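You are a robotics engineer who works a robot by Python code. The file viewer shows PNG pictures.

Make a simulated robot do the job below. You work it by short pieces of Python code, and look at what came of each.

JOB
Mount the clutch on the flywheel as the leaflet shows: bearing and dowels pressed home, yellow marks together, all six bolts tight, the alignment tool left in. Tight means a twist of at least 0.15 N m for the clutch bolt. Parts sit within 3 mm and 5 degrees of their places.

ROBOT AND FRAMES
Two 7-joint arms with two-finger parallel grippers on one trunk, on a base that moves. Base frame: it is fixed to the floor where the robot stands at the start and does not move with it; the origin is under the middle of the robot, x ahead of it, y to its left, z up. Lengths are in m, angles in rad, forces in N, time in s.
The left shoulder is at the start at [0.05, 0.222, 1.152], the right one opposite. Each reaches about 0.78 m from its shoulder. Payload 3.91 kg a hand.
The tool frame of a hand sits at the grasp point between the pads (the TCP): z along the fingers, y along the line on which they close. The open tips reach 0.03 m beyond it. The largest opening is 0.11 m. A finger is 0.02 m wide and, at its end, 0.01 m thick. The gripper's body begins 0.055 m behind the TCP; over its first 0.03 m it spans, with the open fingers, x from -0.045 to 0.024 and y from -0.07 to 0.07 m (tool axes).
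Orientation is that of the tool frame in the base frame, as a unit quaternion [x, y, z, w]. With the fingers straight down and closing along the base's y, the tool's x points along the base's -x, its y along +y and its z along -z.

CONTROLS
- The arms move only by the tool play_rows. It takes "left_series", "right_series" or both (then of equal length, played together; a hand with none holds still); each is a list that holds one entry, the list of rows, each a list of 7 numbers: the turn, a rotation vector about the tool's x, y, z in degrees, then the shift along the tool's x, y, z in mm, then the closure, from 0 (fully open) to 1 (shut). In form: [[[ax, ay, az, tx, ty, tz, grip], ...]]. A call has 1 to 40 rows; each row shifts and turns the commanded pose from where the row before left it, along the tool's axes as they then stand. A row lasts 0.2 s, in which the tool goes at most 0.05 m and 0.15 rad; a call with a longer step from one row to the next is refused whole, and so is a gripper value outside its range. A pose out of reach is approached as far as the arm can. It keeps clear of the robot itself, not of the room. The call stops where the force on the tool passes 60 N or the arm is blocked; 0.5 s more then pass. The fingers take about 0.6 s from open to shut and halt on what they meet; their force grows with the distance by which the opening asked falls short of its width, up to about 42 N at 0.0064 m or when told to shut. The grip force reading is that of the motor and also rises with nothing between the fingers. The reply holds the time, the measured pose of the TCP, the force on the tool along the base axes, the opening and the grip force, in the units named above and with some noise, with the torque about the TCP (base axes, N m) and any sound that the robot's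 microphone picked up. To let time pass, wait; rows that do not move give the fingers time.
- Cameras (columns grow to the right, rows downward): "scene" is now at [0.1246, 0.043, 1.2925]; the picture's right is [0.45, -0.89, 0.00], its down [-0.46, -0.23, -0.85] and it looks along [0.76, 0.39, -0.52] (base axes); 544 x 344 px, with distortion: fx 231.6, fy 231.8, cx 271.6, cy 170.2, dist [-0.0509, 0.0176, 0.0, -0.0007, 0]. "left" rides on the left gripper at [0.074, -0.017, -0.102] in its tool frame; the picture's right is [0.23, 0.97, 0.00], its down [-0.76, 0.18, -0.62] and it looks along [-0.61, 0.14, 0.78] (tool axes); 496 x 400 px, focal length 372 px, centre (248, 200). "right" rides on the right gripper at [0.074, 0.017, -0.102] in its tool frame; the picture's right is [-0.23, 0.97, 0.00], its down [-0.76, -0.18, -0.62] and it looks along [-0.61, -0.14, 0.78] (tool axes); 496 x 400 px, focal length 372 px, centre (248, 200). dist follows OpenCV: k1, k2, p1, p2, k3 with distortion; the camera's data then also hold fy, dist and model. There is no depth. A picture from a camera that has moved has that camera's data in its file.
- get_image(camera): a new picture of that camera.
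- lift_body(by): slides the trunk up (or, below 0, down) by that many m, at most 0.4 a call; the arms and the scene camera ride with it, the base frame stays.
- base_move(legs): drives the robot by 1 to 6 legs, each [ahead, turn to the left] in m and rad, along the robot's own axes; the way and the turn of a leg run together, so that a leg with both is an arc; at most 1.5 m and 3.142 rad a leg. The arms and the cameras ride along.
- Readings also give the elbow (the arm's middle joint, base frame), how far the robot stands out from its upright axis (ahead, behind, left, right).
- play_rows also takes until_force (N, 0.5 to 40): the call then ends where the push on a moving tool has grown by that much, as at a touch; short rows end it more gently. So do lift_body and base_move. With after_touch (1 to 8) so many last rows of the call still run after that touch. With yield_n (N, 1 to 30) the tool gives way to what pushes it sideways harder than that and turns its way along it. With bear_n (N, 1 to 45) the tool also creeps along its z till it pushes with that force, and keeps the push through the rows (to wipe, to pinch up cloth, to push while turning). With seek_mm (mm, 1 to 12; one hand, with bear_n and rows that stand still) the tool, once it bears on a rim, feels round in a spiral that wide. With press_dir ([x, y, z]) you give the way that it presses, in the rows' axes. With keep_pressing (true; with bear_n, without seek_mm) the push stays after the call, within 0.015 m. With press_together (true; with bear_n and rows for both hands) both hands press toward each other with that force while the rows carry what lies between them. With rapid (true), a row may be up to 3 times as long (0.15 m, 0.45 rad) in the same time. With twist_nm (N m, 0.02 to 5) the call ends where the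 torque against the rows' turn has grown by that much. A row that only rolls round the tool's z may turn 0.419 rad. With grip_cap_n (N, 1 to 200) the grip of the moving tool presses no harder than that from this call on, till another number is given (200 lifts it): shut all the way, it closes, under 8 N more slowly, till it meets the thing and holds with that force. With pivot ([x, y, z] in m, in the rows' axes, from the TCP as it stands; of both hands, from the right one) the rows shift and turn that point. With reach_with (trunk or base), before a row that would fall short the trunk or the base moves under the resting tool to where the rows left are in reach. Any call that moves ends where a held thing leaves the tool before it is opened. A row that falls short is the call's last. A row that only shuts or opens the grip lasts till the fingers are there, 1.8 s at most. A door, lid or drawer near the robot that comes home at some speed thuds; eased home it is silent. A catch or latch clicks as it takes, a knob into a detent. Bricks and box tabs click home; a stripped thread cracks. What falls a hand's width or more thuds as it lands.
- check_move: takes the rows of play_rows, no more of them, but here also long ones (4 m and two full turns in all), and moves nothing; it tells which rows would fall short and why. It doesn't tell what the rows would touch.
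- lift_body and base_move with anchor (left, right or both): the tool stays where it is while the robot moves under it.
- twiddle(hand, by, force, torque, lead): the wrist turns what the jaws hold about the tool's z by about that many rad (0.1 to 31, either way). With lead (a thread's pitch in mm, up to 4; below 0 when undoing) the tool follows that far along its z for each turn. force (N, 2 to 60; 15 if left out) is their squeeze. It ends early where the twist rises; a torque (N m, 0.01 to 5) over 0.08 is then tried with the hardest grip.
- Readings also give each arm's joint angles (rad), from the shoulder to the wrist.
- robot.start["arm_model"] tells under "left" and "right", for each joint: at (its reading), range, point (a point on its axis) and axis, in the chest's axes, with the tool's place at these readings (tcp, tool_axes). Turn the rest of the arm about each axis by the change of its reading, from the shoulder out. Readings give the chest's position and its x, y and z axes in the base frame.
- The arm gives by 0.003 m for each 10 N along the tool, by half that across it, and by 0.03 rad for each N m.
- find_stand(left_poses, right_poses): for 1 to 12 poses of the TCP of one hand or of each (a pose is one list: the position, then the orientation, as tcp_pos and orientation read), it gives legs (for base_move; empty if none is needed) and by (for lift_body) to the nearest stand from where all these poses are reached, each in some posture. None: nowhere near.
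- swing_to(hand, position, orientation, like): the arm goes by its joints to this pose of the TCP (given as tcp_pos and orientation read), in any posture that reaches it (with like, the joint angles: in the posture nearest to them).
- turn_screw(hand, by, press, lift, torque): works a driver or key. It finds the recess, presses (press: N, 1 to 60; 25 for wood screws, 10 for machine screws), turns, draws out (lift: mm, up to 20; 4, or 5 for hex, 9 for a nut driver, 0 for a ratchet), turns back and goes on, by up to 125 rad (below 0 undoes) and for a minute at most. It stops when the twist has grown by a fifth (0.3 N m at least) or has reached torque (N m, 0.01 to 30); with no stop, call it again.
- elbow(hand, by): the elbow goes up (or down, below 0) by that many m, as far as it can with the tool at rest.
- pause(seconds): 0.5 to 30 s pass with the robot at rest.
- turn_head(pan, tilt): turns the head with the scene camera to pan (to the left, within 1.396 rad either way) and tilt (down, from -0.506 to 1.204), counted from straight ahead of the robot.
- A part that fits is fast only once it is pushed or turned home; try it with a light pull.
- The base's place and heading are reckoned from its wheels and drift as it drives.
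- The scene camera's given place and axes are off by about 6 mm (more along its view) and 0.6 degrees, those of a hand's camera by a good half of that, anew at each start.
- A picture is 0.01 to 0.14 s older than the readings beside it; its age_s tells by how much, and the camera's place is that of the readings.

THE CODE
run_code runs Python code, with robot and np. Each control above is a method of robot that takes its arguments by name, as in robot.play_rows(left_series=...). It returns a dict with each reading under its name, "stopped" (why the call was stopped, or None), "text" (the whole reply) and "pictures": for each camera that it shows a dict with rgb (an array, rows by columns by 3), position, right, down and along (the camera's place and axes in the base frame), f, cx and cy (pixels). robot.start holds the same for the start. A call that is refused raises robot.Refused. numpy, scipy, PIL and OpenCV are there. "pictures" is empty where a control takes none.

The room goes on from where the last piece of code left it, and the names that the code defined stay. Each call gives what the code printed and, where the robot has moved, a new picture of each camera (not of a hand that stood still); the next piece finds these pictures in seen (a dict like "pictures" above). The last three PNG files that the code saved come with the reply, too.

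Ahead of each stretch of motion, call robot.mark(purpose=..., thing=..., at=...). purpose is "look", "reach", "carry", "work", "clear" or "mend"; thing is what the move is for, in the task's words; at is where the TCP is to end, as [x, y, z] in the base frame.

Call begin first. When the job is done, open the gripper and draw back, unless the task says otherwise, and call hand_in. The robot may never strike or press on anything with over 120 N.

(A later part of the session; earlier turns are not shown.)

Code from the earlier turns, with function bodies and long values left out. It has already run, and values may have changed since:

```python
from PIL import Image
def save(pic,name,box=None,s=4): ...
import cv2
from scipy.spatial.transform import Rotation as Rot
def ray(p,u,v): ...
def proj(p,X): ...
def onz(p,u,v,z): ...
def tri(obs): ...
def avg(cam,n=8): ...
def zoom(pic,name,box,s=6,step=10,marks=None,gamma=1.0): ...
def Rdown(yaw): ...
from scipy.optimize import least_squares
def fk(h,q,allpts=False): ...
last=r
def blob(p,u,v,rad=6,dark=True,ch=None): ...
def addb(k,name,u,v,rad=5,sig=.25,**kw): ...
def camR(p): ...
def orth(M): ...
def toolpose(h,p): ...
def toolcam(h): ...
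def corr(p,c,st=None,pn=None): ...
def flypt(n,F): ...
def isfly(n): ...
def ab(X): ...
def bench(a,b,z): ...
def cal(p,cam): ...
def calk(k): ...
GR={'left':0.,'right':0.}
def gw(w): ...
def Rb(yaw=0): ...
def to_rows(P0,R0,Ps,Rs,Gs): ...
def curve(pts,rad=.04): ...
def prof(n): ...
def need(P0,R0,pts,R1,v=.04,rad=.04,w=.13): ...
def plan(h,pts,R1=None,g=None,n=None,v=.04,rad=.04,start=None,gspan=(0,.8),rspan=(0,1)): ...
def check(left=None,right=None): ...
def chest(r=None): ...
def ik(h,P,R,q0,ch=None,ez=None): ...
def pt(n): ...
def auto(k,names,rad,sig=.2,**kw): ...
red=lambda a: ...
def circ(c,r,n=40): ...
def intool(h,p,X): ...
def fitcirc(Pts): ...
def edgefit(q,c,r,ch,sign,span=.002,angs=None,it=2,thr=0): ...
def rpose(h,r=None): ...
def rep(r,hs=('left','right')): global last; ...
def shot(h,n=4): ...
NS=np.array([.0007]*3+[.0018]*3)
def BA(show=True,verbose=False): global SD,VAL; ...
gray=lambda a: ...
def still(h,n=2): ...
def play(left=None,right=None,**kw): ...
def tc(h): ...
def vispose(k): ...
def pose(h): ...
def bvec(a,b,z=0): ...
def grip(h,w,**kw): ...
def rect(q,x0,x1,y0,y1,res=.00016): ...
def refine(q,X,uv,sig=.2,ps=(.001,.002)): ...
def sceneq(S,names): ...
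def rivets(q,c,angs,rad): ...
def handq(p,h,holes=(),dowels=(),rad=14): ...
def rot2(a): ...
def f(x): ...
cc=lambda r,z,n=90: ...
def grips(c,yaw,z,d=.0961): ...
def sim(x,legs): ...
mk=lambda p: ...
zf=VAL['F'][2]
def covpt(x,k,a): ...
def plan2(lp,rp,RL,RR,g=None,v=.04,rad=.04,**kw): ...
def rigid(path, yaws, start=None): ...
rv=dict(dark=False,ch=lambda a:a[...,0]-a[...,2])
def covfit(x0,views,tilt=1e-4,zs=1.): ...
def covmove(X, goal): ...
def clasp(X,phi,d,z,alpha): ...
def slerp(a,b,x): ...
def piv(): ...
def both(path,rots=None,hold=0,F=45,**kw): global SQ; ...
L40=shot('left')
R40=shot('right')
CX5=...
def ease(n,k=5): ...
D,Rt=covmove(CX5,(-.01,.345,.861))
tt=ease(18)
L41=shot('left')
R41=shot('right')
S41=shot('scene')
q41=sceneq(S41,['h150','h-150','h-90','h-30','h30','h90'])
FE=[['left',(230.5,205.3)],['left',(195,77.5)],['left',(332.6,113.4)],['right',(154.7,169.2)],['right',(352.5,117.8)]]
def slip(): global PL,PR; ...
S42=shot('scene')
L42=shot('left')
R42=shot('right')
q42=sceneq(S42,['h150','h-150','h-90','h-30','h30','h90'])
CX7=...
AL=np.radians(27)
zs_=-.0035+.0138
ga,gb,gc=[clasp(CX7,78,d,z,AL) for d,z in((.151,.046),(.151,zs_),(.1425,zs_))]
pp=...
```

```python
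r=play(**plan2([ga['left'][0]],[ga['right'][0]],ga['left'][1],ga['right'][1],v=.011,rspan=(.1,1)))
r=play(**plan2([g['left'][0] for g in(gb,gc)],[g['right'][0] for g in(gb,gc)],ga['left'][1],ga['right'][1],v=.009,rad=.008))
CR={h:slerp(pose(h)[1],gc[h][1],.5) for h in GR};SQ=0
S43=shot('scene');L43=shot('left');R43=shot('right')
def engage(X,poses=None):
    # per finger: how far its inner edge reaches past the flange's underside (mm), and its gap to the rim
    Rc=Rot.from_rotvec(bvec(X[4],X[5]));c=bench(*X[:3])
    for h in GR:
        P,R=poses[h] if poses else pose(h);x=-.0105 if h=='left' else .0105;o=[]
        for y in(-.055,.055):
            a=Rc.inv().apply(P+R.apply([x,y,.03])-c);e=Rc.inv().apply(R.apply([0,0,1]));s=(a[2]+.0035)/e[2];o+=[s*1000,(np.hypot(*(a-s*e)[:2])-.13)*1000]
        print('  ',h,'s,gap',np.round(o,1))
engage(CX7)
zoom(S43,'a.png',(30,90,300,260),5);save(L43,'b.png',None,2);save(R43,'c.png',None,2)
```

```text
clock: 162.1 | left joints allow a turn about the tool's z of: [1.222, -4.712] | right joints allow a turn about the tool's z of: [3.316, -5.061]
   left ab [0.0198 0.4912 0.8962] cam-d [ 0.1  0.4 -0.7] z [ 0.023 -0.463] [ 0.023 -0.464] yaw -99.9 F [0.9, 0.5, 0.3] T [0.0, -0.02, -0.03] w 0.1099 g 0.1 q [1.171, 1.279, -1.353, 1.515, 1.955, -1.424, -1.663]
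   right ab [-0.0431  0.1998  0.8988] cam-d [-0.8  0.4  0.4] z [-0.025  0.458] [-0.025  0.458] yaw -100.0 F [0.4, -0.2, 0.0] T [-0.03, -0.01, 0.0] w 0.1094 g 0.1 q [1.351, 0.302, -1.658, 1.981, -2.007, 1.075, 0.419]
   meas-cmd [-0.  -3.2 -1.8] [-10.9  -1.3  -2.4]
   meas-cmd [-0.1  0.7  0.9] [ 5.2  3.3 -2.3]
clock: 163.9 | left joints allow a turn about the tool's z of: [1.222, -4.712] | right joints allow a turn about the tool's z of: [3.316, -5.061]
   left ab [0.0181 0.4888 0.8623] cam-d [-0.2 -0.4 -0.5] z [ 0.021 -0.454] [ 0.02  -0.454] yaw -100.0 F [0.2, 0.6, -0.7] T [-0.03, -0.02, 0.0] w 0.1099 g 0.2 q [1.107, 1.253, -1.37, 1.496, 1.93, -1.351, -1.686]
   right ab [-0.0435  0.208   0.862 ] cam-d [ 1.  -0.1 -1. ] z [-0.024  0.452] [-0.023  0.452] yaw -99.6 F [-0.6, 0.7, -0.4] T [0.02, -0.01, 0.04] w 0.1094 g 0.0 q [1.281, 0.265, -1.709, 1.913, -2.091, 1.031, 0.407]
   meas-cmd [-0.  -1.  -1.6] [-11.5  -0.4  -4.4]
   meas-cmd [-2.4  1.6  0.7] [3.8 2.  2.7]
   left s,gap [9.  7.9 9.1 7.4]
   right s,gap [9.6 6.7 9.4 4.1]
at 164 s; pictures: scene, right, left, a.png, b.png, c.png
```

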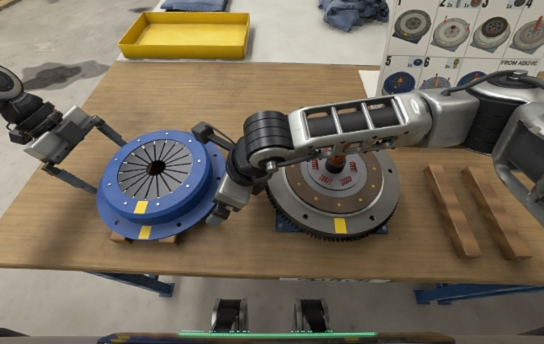

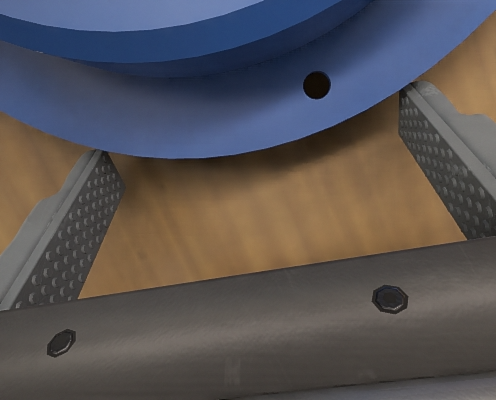

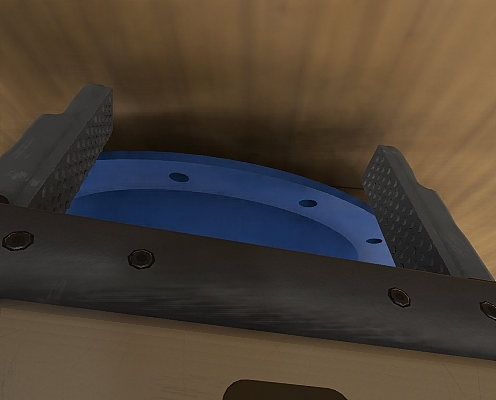

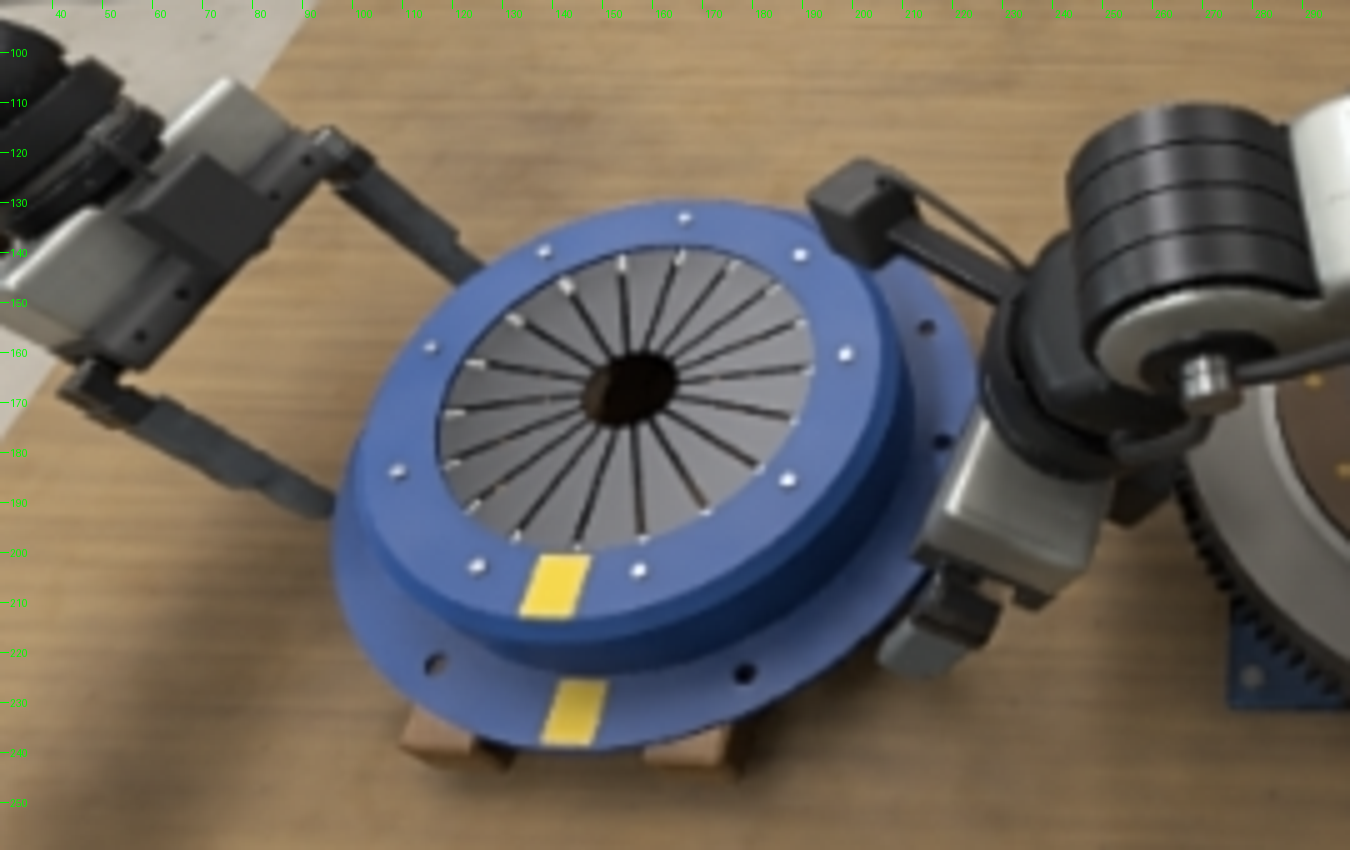

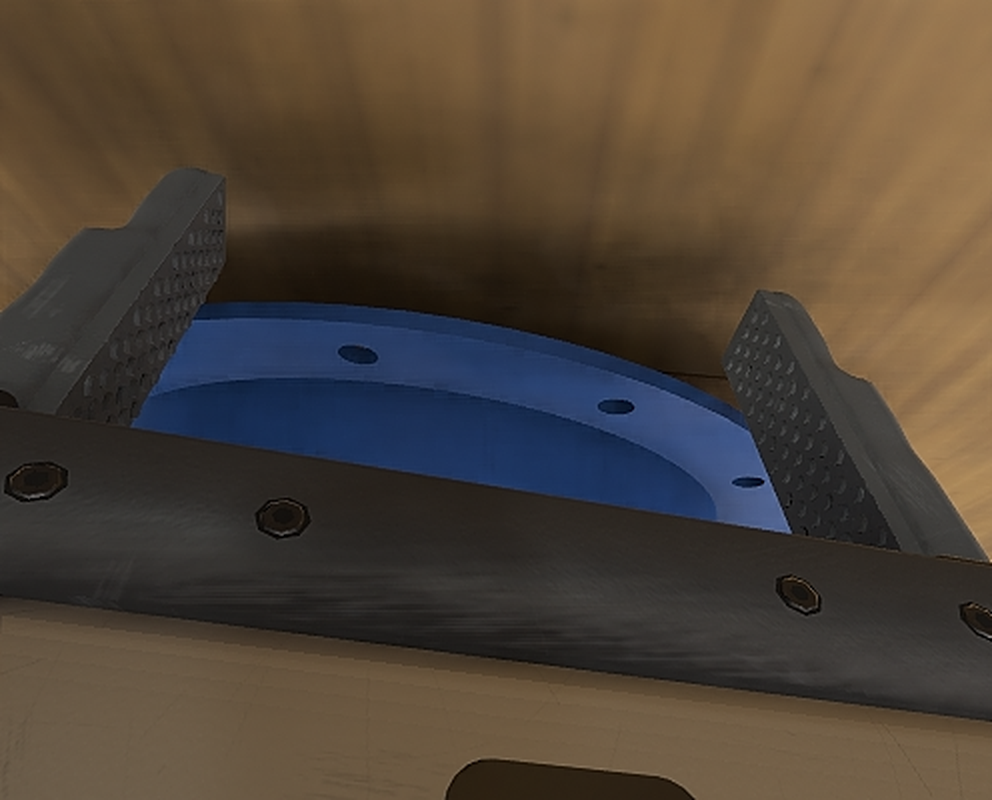

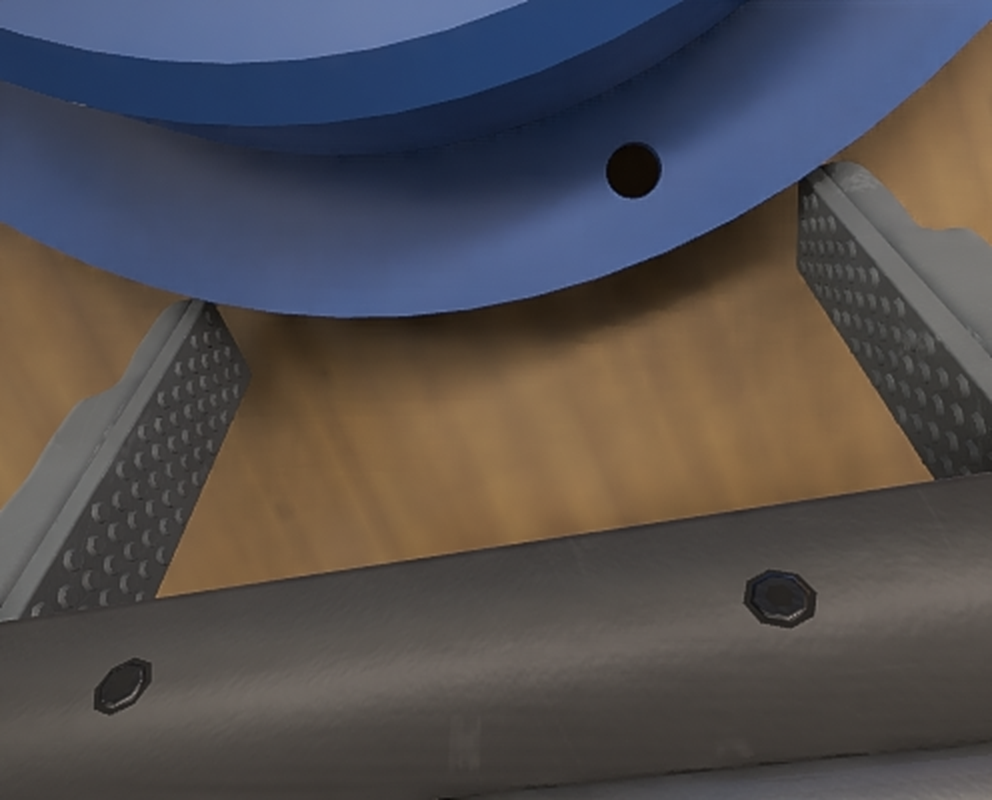

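```python
q43=sceneq(S43,['h150','h-150','h-90'])
CX7,qq=covfit(CX7,[(q43,range(-160,161,40),[150,-150],4,.3),(cal(R43,'right'),[],[-90],20,1)],zs=.002)
engage(CX7)
D=bvec(-CX7[0],-CX7[1]);up=np.array([0,0,.16])
check(**rigid([up*.5,up]+[up+D*x for x in (.25,.5,.75,1)]+[D+[0,0,.1],D+[0,0,.03]],[0]*8))
q=cal(L43,'left');zoom(L43,'a.png',(60,120,410,270),4,gamma=.6,marks=proj(q,np.r_[circ(bench(*CX7[:3]),.13,180)[20:75],circ(bench(*CX7[:3])-[0,0,.004],.13,180)[20:75],[covpt(CX7,'h',a) for a in(30,60,90)]]))
for h in GR:
    q0=np.array(last[h+'_joint angles'])
    for d in [up*.5,up]+[up+D*x for x in (.25,.5,.75,1)]+[D+[0,0,.03]]:
        q0,e,el=ik(h,pose(h)[0]+d,pose(h)[1],q0,ez=-.08+d[2]*.5);print(h,q0.round(2),round(e,4),ab(chest()[0]+chest()[1]@el))
```

```text
scene refine [-0.1544  0.2657  0.1618  0.083  -0.3266  0.1451] 0.05501480158911011
cover [-0.013   0.3456  0.8541] yaw 0.59 tilt [ 0. -0.] cost 2.8 []
   left s,gap [11.4  9.8 11.5 10.1]
   right s,gap [11.9  5.9 11.8  4.3]
every row is in reach
left [ 1.13  1.3  -1.16  1.57  1.93 -1.56 -1.57] 0.0 [-0.2491  0.6163  1.1176]
left [ 1.5   1.31 -1.36  1.57  2.03 -1.7  -1.49] 0.0 [-0.2459  0.6175  1.1501]
left [ 1.53  1.22 -1.39  1.75  2.03 -1.57 -1.24] 0.0 [-0.2192  0.6079  1.1506]
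left [ 1.55  1.05 -1.42  1.85  2.   -1.45 -1.01] 0.0 [-0.1753  0.5854  1.1521]
left [ 1.56  0.83 -1.42  1.86  1.93 -1.37 -0.79] 0.0 [-0.1233  0.5444  1.1521]
left [ 1.56  0.57 -1.43  1.79  1.86 -1.32 -0.61] 0.0 [-0.0764  0.4845  1.1521]
left [ 1.32  0.57 -1.55  1.75  1.64 -1.12 -0.7 ] 0.0 [-0.0836  0.4826  1.0872]
right [ 1.43  0.27 -1.59  1.99 -1.9   1.15  0.43] 0.0 [-0.0281 -0.163   1.1121]
right [ 1.55  0.26 -1.42  1.99 -1.71  1.28  0.42] 0.0 [-0.0248 -0.1596  1.1501]
right [ 1.56  0.57 -1.41  2.19 -1.63  1.25  0.3 ] 0.0 [-0.054  -0.2486  1.1518]
right [ 1.55  0.91 -1.39  2.3  -1.5   1.23  0.07] 0.0 [-0.1142 -0.3288  1.1521]
right [ 1.57  1.24 -1.4   2.32 -1.34  1.24 -0.26] 0.0 [-0.195  -0.3833  1.1549]
right [ 1.64  1.49 -1.49  2.23 -1.21  1.3  -0.62] 0.0 [-0.2679 -0.4059  1.1566]
right [ 0.29  1.37 -0.54  2.18 -1.57  1.12 -0.71] 0.0 [-0.2735 -0.4002  1.0897]
at 164 s; pictures: scene, a.png
```

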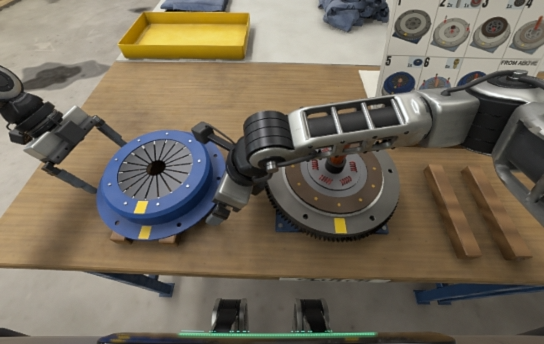

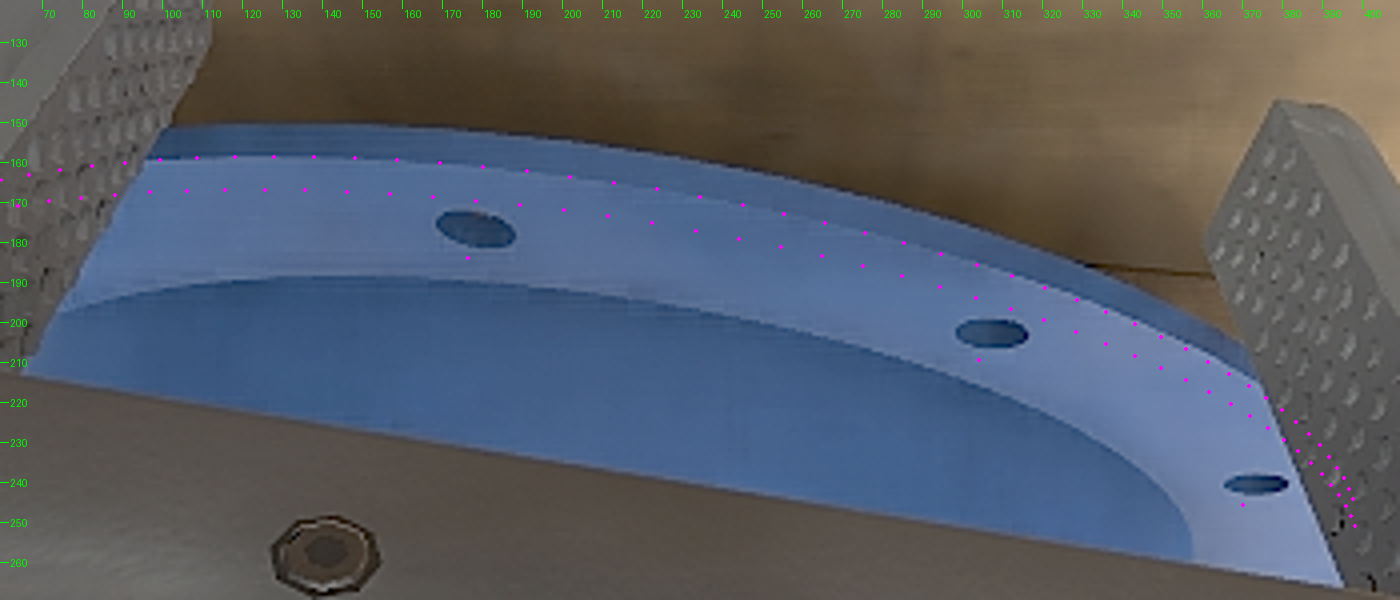

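```python
def q2pose(q,h):
    t=tc(h);Rt=camR(q)@camR(t).T;return q['position']-Rt@t['position'],Rot.from_matrix(Rt)
def engage(X,poses=None):
    Rc=Rot.from_rotvec(bvec(X[4],X[5]));c=bench(*X[:3])
    for h in GR:
        P,R=poses[h] if poses else pose(h);x=-.0105 if h=='left' else .0105;o=[]
        for y in(-.055,.055):
            a=Rc.inv().apply(P+R.apply([x,y,.03])-c);e=Rc.inv().apply(R.apply([0,0,1]));s=(a[2]+.004)/e[2];o+=[s*1000,(np.hypot(*(a-s*e)[:2])-.1305)*1000]
        print('  ',h,'s,gap',np.round(o,1))
def genfit(x0,qs,CO,ps,tilt=.2):
    def f(x):
        qq=[corr(q,np.zeros(7),None,x[6+6*i:12+6*i]*NS*ps[i]) for i,q in enumerate(qs)]
        return np.r_[np.concatenate([(proj(qq[i],covpt(x,k,a) if k in'rh' else a)-uv)/sg for i,k,a,uv,sg in CO]),x[6:],x[4:6]/tilt]
    s=least_squares(f,np.r_[x0,np.zeros(6*len(qs))],x_scale=np.r_[[.001]*6,[1]*6*len(qs)],loss='soft_l1',f_scale=2)
    e=s.fun[:2*len(CO)].reshape(-1,2);sd=np.sqrt(np.diag(np.linalg.inv(s.jac.T@s.jac)))[:6]
    print('cover',s.x[:3],'yaw %.2f'%np.degrees(s.x[3]),'tilt',np.degrees(s.x[4:6]).round(2),'sd',(sd*1000).round(1),'cost %.1f'%s.cost,[(c[:3],ee.round(1)) for c,ee in zip(CO,e) if np.abs(ee).max()>3.5])
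    return s.x[:6],[corr(q,np.zeros(7),None,s.x[6+6*i:12+6*i]*NS*ps[i]) for i,q in enumerate(qs)]
blue=dict(ch=lambda a:a[...,2]);white=dict(dark=False,ch=lambda a:a[...,0])
def sobs(S,q,X,ra,ha):
    two=lambda uv,kw:np.array(blob(S,*blob(S,*uv,7,**kw)[0],4,**kw)[0])
    return [(0,'r',a,two(proj(q,covpt(X,'r',a)),white),.15) for a in ra]+[(0,'h',a,two(proj(q,covpt(X,'h',a)),blue),.3) for a in ha]
CO=sobs(S43,q43,CX7,range(-160,161,40),[150,-150])+[(1,'h',a,np.array(blob(L43,*uv,15,**blue)[0]),.3) for a,uv in[(90,(178.4,176.6)),(60,(307.4,202.6))]]+[(1,'h',30,np.array([373.5,240.3]),.4),(2,'h',-90,np.array(blob(R43,316,85,24,**blue)[0]),.3)]
CX7,qq=genfit(CX7,[q43,cal(L43,'left'),cal(R43,'right')],CO,[.4,1,1],1e-4)
engage(CX7,dict(left=q2pose(qq[1],'left'),right=q2pose(qq[2],'right')))
```

```text
cover [-0.0126  0.3462  0.8533] yaw 0.58 tilt [ 0. -0.] sd [0.4 0.4 0.5 1.3 0.1 0.1] cost 11.0 []
   left s,gap [8.6 5.5 8.6 5.3]
   right s,gap [10.5  5.3 10.4  3.6]
at 164 s; pictures: none, as the robot has not moved
```

```python
def both(path,rots=None,hold=0,F=42,extra={},**kw):
    global SQ
    rots=rots if rots is not None else [np.zeros(3)]*len(path);out={};pv=piv()
    for h in GR:
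        Rs=[Rot.from_rotvec(y)*CR[h] for y in rots]
        out[h]=to_rows(np.zeros(3),CR[h],[np.array(p,float)+extra.get(h,0) for p in path],Rs,[GR[h]]*len(Rs))+still(h,hold);CR[h]=Rs[-1]
    r=play(**out,press_together=True,bear_n=F,pivot=pv,**kw);SQ=.0003*F;print('span',np.linalg.norm(pose('left')[0]-pose('right')[0]));return r
robot.mark(purpose='carry',thing='clutch cover',at=list(clasp([0,0,zf+.014,0,0,0],78,.136,zs_,AL)['right'][0]))
r=both([np.zeros(3)]*9,extra=dict(left=np.array([0,0,-.001])))
L44=shot('left');R44=shot('right')
r=both([[0,0,.021*x] for x in prof(8)],hold=3)
L45=shot('left');R45=shot('right');S45=shot('scene')
Image.fromarray(np.vstack([np.hstack([L44['rgb'][:280],L45['rgb'][:280]]),np.hstack([R44['rgb'][:280],R45['rgb'][:280]])])).resize((1587,896),Image.BICUBIC).point(lambda x:255*(x/255)**.7).save('a.png')
```

```text
clock: 166.2 | left_mean force: [-1.26, 29.02, -3.73] | right_mean force: [1.53, -35.34, -1.15] | left joints allow a turn about the tool's z of: [1.396, -4.538] | right joints allow a turn about the tool's z of: [3.316, -4.887]
   left ab [0.0148 0.4794 0.8605] cam-d [-0.8  0.3 -1.1] z [ 0.021 -0.415] [ 0.019 -0.414] yaw -99.9 F [-1.9, 39.5, -4.1] T [0.59, -0.01, -0.42] w 0.1099 g 0.1 q [1.101, 1.264, -1.368, 1.566, 1.873, -1.321, -1.613]
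   right ab [-0.0393  0.2179  0.8534] cam-d [-0.7 -0.3 -0.4] z [-0.024  0.412] [-0.025  0.411] yaw -100.1 F [0.6, -46.2, -2.0] T [-0.33, -0.02, 0.21] w 0.1098 g 1.6 q [1.279, 0.202, -1.709, 1.838, -2.056, 1.063, 0.387]
span 0.26713287582785206
clock: 168.6 | left_mean force: [-2.34, 41.47, -15.93] | right_mean force: [2.44, -42.06, -16.37] | left joints allow a turn about the tool's z of: [1.396, -4.538] | right joints allow a turn about the tool's z of: [3.142, -4.189]
   left ab [0.0142 0.48   0.8754] cam-d [-0.4  0.   0. ] z [ 0.018 -0.407] [ 0.017 -0.408] yaw -99.7 F [-2.3, 41.3, -15.5] T [0.79, -0.04, -0.24] w 0.1099 g 0.3 q [1.126, 1.281, -1.349, 1.597, 1.868, -1.358, -1.576]
   right ab [-0.0374  0.219   0.8685] cam-d [-0.4  0.   0.8] z [-0.03   0.399] [-0.028  0.398] yaw -100.0 F [2.3, -42.4, -16.9] T [-0.5, 0.04, 0.38] w 0.1098 g 1.6 q [1.307, 0.199, -1.684, 1.848, -2.011, 1.098, 0.38]
span 0.26611004563566265
at 169 s; pictures: scene, right, left, a.png
```

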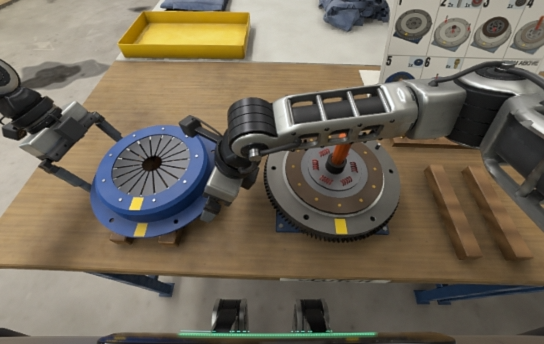

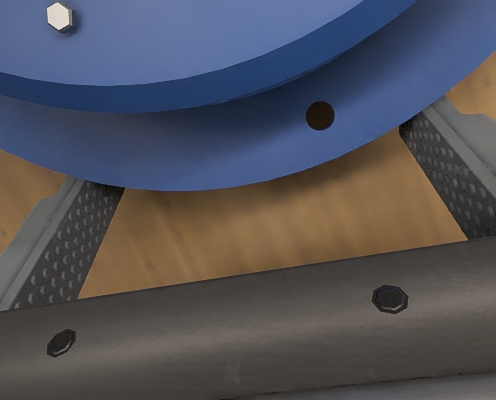

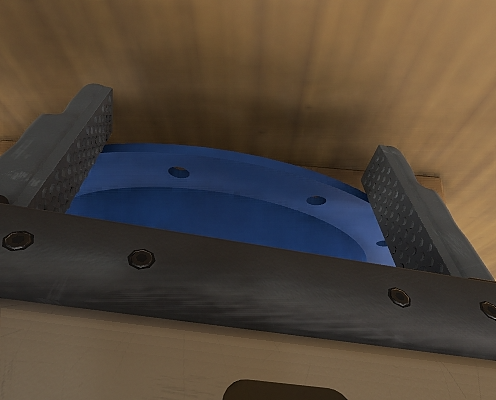

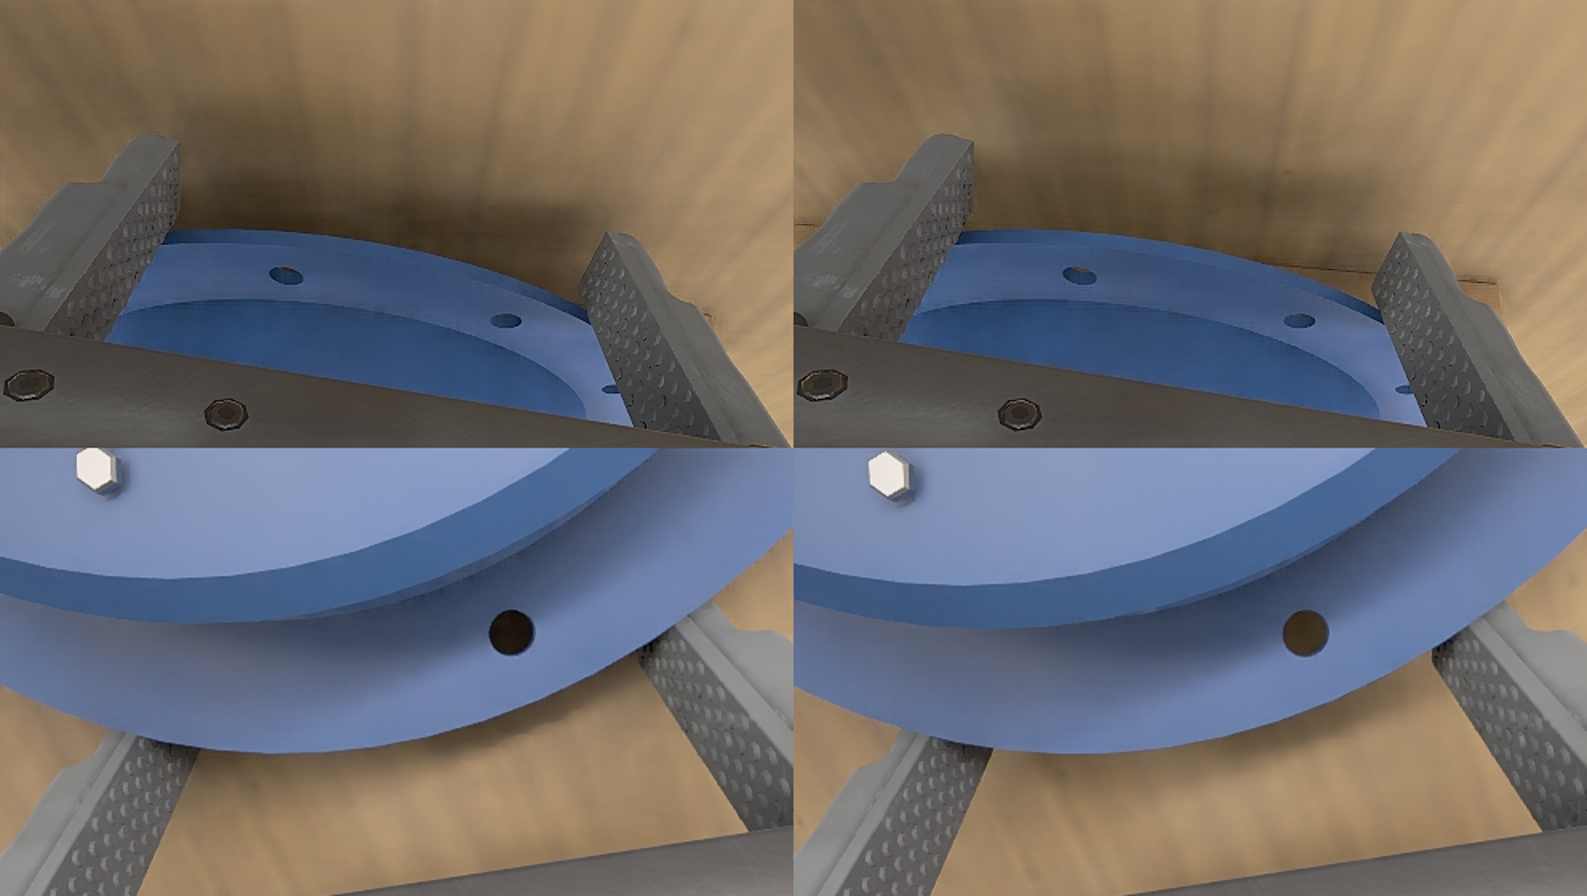

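```python
def handfit(PL,PR,X0,uvL=[(178,172),(316,200)],uvR=(320,115)):
    # the cover in each hand's view: holes and rim
    qs=[cal(PL,'left'),cal(PR,'right')];hb=dict(ch=lambda a:a[...,2])
    CO=[(0,'h',a,np.array(blob(PL,*blob(PL,*uv,20,**hb)[0],15,**hb)[0]),.5) for a,uv in zip((90,60),uvL)]+[(1,'h',-90,np.array(blob(PR,*blob(PR,*uvR,34,**hb)[0],24,**hb)[0]),.3)]
    return qs,CO
def fullfit(X0,ra,ha,refs,tilt=.2,**kw):
    global PS,PL,PR
    PS,PL,PR=shot('scene',6),shot('left'),shot('right');q=sceneq(PS,refs)
    qs,C2=handfit(PL,PR,X0,**kw);CO=sobs(PS,q,X0,ra,ha)+[(i+1,*c) for i,*c in C2];print([c[3].round(1) for c in C2])
    X,qq=genfit(X0,[q]+qs,CO,[.4,1,1],tilt);engage(X,dict(left=q2pose(qq[1],'left'),right=q2pose(qq[2],'right')));return X,qq
X,qq=fullfit(CX7+[0,0,.014,0,0,0],[-160,160,120,80,40,0,-40,-120],[150,-150],['h150','h-150','h-90'])
robot.mark(purpose='mend',thing='clutch cover, depth of the right fingers under its flange',at=list(pose('right')[0]))
r=both([[0,0,-.019*x] for x in prof(7)])
r=both([np.zeros(3)]*6,F=7)
X,qq=fullfit(CX7,[-160,160,120,80,40,0,-40,-120],[150,-150],['h150','h-150','h-90'],1e-4,uvR=(318,103))
```

```text
scene refine [ 0.0493  0.3592  0.2916  0.3784 -0.1178  0.1581] 0.07581557734896242
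[array([178.3, 171.8]), array([319.6, 199.8]), array([319.4, 115. ])]
cover [-0.0116  0.349   0.8677] yaw 1.35 tilt [0.63 0.16] sd [0.4 0.5 0.6 1.5 2.8 2.5] cost 15.4 []
   left s,gap [13.  -4.  13.2 -4.6]
   right s,gap [18.8 -1.  19.  -0.6]
clock: 170.3 | left joints allow a turn about the tool's z of: [1.396, -4.538] | right joints allow a turn about the tool's z of: [3.316, -4.712]
   left ab [0.015  0.4811 0.8613] cam-d [-0.4 -0.3 -0.3] z [ 0.021 -0.408] [ 0.021 -0.407] yaw -99.8 F [-1.1, 41.8, -7.6] T [0.65, 0.18, -0.37] w 0.11 g 0.0 q [1.093, 1.267, -1.356, 1.574, 1.861, -1.321, -1.6]
   right ab [-0.0378  0.2203  0.8546] cam-d [-0.8 -0.  -0.1] z [-0.025  0.407] [-0.025  0.408] yaw -100.0 F [2.8, -41.2, -7.4] T [-0.38, -0.05, 0.32] w 0.1099 g 1.9 q [1.278, 0.199, -1.705, 1.833, -2.053, 1.068, 0.377]
span 0.2661591463871655
clock: 171.7 | left_mean force: [-1.6, 15.06, -6.98] | right_mean force: [0.85, -12.4, -10.05] | left joints allow a turn about the tool's z of: [1.396, -4.712] | right joints allow a turn about the tool's z of: [3.316, -5.061]
   left ab [0.0144 0.4798 0.8605] cam-d [ 0.2  0.2 -0.9] z [ 0.019 -0.442] [ 0.02  -0.443] yaw -99.9 F [-1.1, 8.6, -7.2] T [0.28, -0.01, -0.02] w 0.1099 g 0.2 q [1.082, 1.258, -1.347, 1.543, 1.901, -1.332, -1.639]
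   right ab [-0.0395  0.2166  0.8571] cam-d [-0.8 -0.3  0.3] z [-0.021  0.436] [-0.02   0.436] yaw -100.0 F [1.2, -6.3, -8.1] T [-0.19, -0.01, 0.01] w 0.1098 g 1.3 q [1.271, 0.225, -1.702, 1.864, -2.08, 1.049, 0.396]
span 0.2686293639123662
scene refine [ 0.1077  0.0889 -0.1684  0.3641 -0.0471  0.8548] 0.09100607960629105
[array([178.4, 172.2]), array([318.4, 200.3]), array([318.5, 109.4])]
cover [-0.0124  0.3478  0.8535] yaw 1.05 tilt [0. 0.] sd [0.4 0.4 0.5 1.4 0.1 0.1] cost 9.0 []
   left s,gap [12.1 -2.7 12.6 -3.5]
   right s,gap [16.5 -0.6 16.4 -0.3]
at 172 s; pictures: scene, right, left
```

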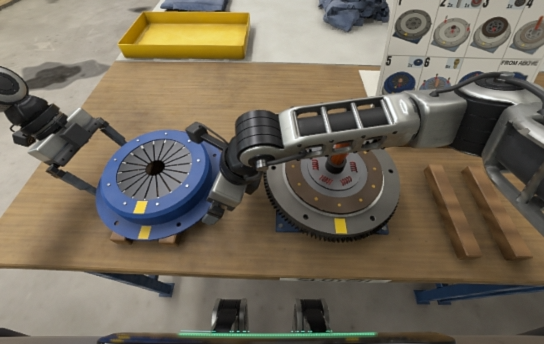

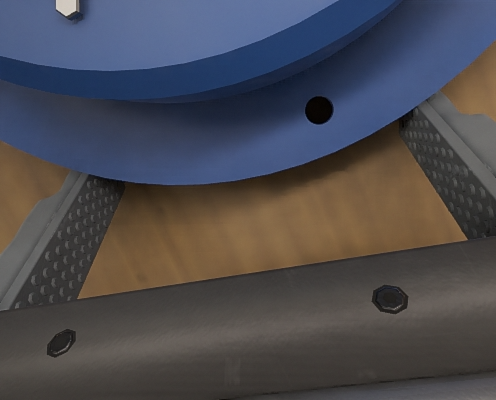

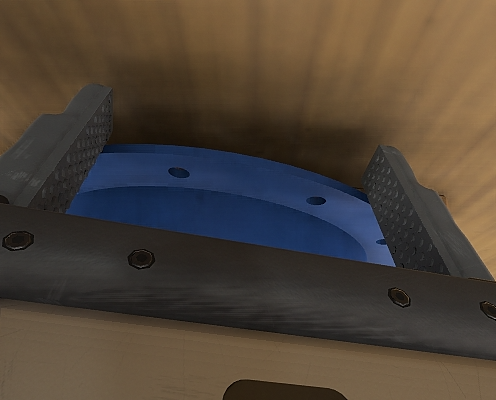

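```python
def both(path,rots=None,hold=0,F=42,extra={},**kw):
    global SQ
    rots=rots if rots is not None else [np.zeros(3)]*len(path);out={};pv=piv();n=len(path)
    for h in GR:
        Rs=[Rot.from_rotvec(y)*CR[h] for y in rots]
        out[h]=to_rows(np.zeros(3),CR[h],[np.array(p,float)+extra.get(h,0)*(i+1)/n for i,p in enumerate(path)],Rs,[GR[h]]*n)+still(h,hold);CR[h]=Rs[-1]
    r=play(**out,press_together=True,bear_n=F,pivot=pv,**kw);SQ=.0003*F;print('span',np.linalg.norm(pose('left')[0]-pose('right')[0]));return r
U=bvec(*rot2(np.radians(78)))
r=both([np.zeros(3)]*5,F=7,extra=dict(right=np.array([0,0,.0068])-.0033*U))
r=both([[0,0,.002*x] for x in prof(4)],F=22)
r=both([[0,0,.02*x] for x in prof(8)],hold=2,F=40,extra=dict(right=np.array([0,0,.003])))
X,qq=fullfit(CX7+[0,.001,.016,0.01,0,0],[-160,160,120,80,40,0,-40,-120],[150,-150],['h150','h-150','h-90'],uvR=(317,95))
zoom(PL,'a.png',(60,120,410,270),4,gamma=.6)
```

```text
clock: 173.2 | left joints allow a turn about the tool's z of: [1.396, -4.712] | right joints allow a turn about the tool's z of: [3.316, -5.061]
   left ab [0.0144 0.4796 0.8608] cam-d [ 0.2  0.2 -0.9] z [ 0.021 -0.443] [ 0.02  -0.443] yaw -99.8 F [-0.8, 9.5, -6.3] T [0.21, 0.02, -0.03] w 0.1099 g 0.0 q [1.082, 1.258, -1.347, 1.543, 1.901, -1.333, -1.639]
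   right ab [-0.0409  0.213   0.8629] cam-d [-0.1 -0.3  0.4] z [-0.022  0.435] [-0.022  0.435] yaw -100.1 F [1.7, -7.1, -9.1] T [-0.22, 0.03, -0.01] w 0.1098 g 1.7 q [1.281, 0.236, -1.693, 1.883, -2.07, 1.061, 0.401]
span 0.27224053364026946
clock: 174.1 | left joints allow a turn about the tool's z of: [1.396, -4.538] | right joints allow a turn about the tool's z of: [3.316, -5.061]
   left ab [0.0146 0.48   0.8601] cam-d [-0.2  0.6 -0.2] z [ 0.019 -0.429] [ 0.019 -0.429] yaw -99.9 F [-0.5, 20.2, -10.6] T [0.45, -0.02, -0.19] w 0.1099 g 0.1 q [1.084, 1.26, -1.346, 1.555, 1.883, -1.332, -1.625]
   right ab [-0.0408  0.2139  0.8634] cam-d [-0.3  0.1  0.4] z [-0.024  0.42 ] [-0.023  0.42 ] yaw -100.3 F [-0.2, -22.2, -6.3] T [-0.45, 0.01, -0.05] w 0.1098 g 0.9 q [1.286, 0.227, -1.691, 1.876, -2.054, 1.079, 0.398]
span 0.27180226677105385
clock: 176.3 | left_mean force: [-2.67, 39.19, -15.94] | right_mean force: [2.6, -39.58, -16.11] | left joints allow a turn about the tool's z of: [1.396, -4.538] | right joints allow a turn about the tool's z of: [3.142, -3.665]
   left ab [0.0146 0.4803 0.8786] cam-d [-0.2  0.3 -0.1] z [ 0.019 -0.408] [ 0.019 -0.407] yaw -99.8 F [-2.2, 40.1, -16.6] T [0.87, -0.03, -0.34] w 0.1099 g 0.2 q [1.112, 1.285, -1.325, 1.6, 1.864, -1.367, -1.573]
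   right ab [-0.0391  0.215   0.8805] cam-d [-0.7 -0.4 -0.3] z [-0.026  0.386] [-0.027  0.386] yaw -100.3 F [3.2, -40.6, -17.0] T [-0.92, 0.03, 0.24] w 0.1098 g 1.6 q [1.326, 0.206, -1.662, 1.873, -1.986, 1.136, 0.387]
span 0.2707154442029124
scene refine [ 0.0726  0.3619  0.2987  0.3912 -0.1453  0.1333] 0.07704856144065192
[array([177.7, 170.8]), array([320.2, 199. ]), array([316.4, 100.5])]
cover [-0.0119  0.3488  0.8709] yaw 1.39 tilt [0.42 0.06] sd [0.4 0.5 0.6 1.5 2.7 2.4] cost 17.6 []
   left s,gap [13.  -4.7 13.3 -5.3]
   right s,gap [ 9.8 -0.5 10.2 -0. ]
at 176 s; pictures: scene, right, left, a.png
```

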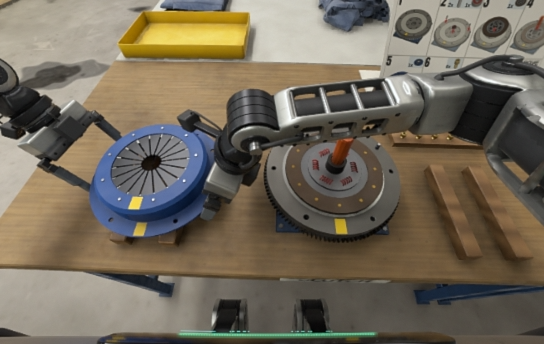

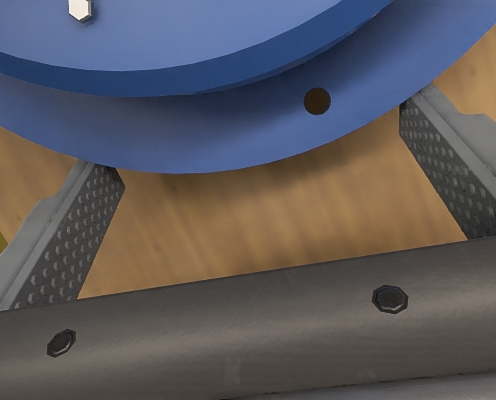

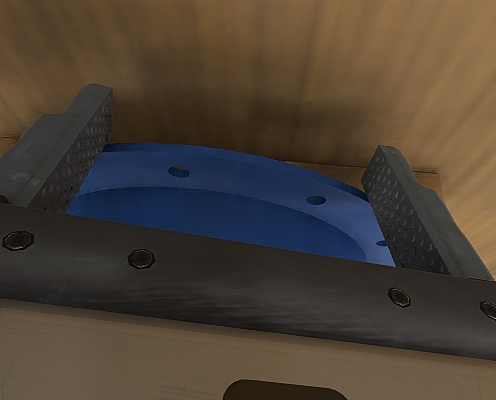

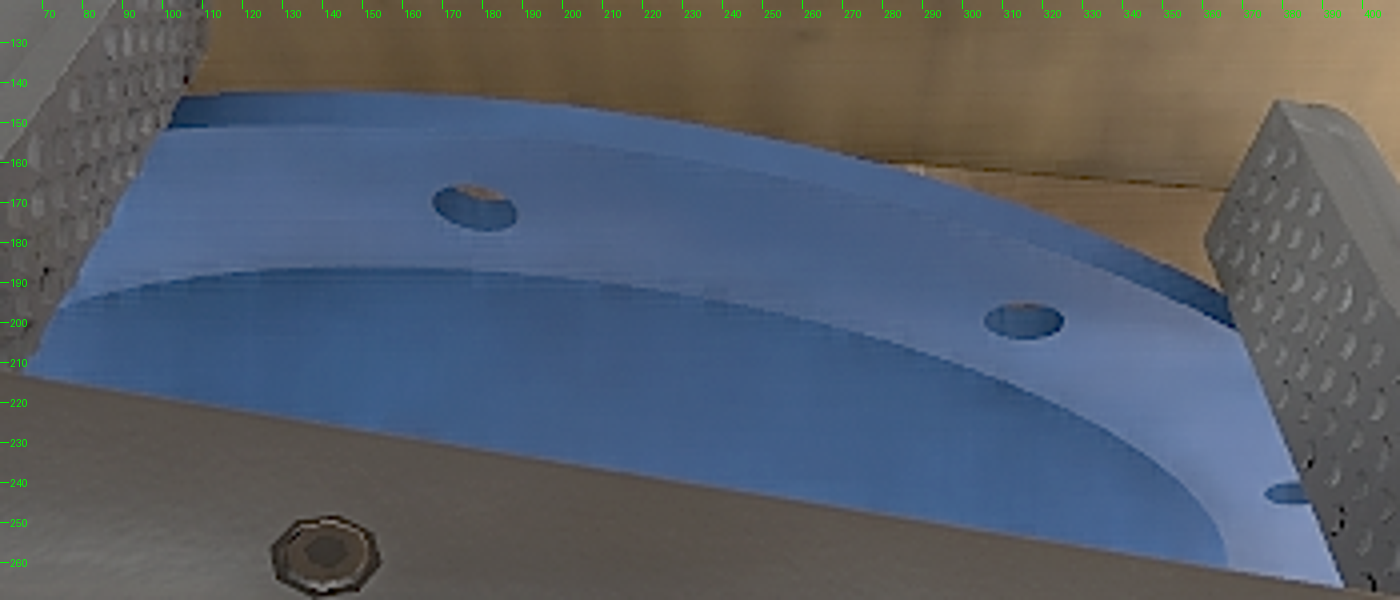

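```python
def track(p0,p1,uv,rad=16):
    a=p0['rgb'][...,2].astype(np.float32);b=p1['rgb'][...,2].astype(np.float32);u,v=map(int,uv)
    m=cv2.matchTemplate(b[v-rad-14:v+rad+15,u-rad-14:u+rad+15],a[v-rad:v+rad+1,u-rad:u+rad+1],cv2.TM_CCOEFF_NORMED)
    m=cv2.resize(m,None,fx=9,fy=9,interpolation=cv2.INTER_CUBIC);j,i=np.unravel_index(m.argmax(),m.shape);return np.round([(i-4)/9-14,(j-4)/9-14],1)
PL0,PR0=PL,PR
def slip():
    global PL,PR
    PL,PR=shot('left',3),shot('right',3);d=np.array([track(PL0,PL,(178,171)),track(PL0,PL,(315,199)),track(PR0,PR,(316,100),22)]);print('   slip px',d.tolist());return np.abs(d).max()
r=both([[0,0,.144*x] for x in ease(17)],F=41);slip()
```

```text
clock: 180.1 | left joints allow a turn about the tool's z of: [1.571, -4.363] | right joints allow a turn about the tool's z of: [2.618, -3.316]
   left ab [0.0147 0.4806 1.0216] cam-d [ 0.1  0.1 -0.1] z [ 0.017 -0.414] [ 0.016 -0.413] yaw -99.6 F [-3.6, 41.1, -16.0] T [0.82, -0.1, -0.33] w 0.11 g 0.4 q [1.335, 1.302, -1.138, 1.641, 1.953, -1.731, -1.401]
   right ab [-0.0389  0.2153  1.0265] cam-d [-0.3  0.4  0.4] z [-0.029  0.39 ] [-0.03   0.389] yaw -100.3 F [2.8, -40.8, -15.9] T [-0.96, 0.09, 0.15] w 0.1098 g 1.7 q [1.564, 0.195, -1.396, 1.915, -1.665, 1.358, 0.391]
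span 0.2707464522843082
   slip px [[-0.1, 0.1], [0.0, 0.0], [0.6, 0.3]]
at 180 s; pictures: scene, right, left
```

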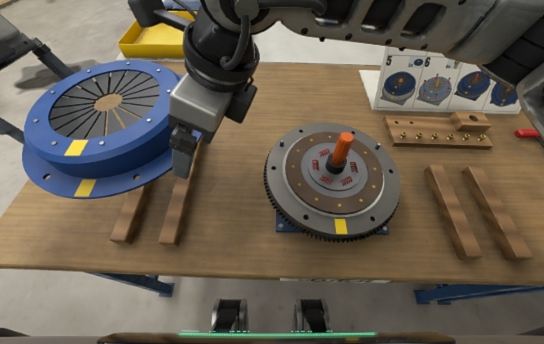

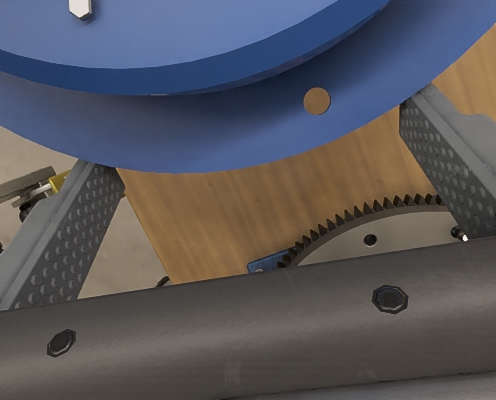

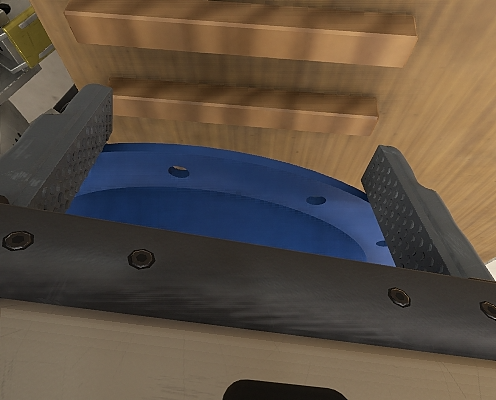

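```python
X=np.array([-.0118,.349,1.0155,np.radians(1.39),0,0])
D,Rt=covmove(X,(0,0,1.0155));tt=ease(32,6)
r=both([D*x for x in tt],[Rt.as_rotvec()*x for x in tt],F=41);slip()
PS=shot('scene',8);zoom(PS,'a.png',(220,30,500,260),5)
```

```text
clock: 186.9 | left joints allow a turn about the tool's z of: [2.443, -4.189] | right joints allow a turn about the tool's z of: [3.491, -2.443]
   left ab [0.0341 0.1288 1.0191] cam-d [-0.9  0.9 -0.3] z [-0.002 -0.408] [-0.003 -0.407] yaw -101.6 F [-2.6, 39.2, -17.9] T [0.8, -0.02, -0.42] w 0.1099 g 0.2 q [1.408, 0.461, -1.234, 1.742, 1.707, -1.51, -0.565]
   right ab [-0.0295 -0.134   1.0311] cam-d [ 0.  -0.6 -0.3] z [-0.02   0.403] [-0.022  0.404] yaw -102.2 F [1.5, -38.5, -14.4] T [-0.92, 0.04, 0.09] w 0.1098 g 1.2 q [1.339, 1.44, -1.117, 2.229, -1.248, 1.405, -0.501]
span 0.270660313208516
   slip px [[-0.2, 0.3], [0.0, 0.8], [-0.2, 0.2]]
at 187 s; pictures: scene, right, left, a.png
```

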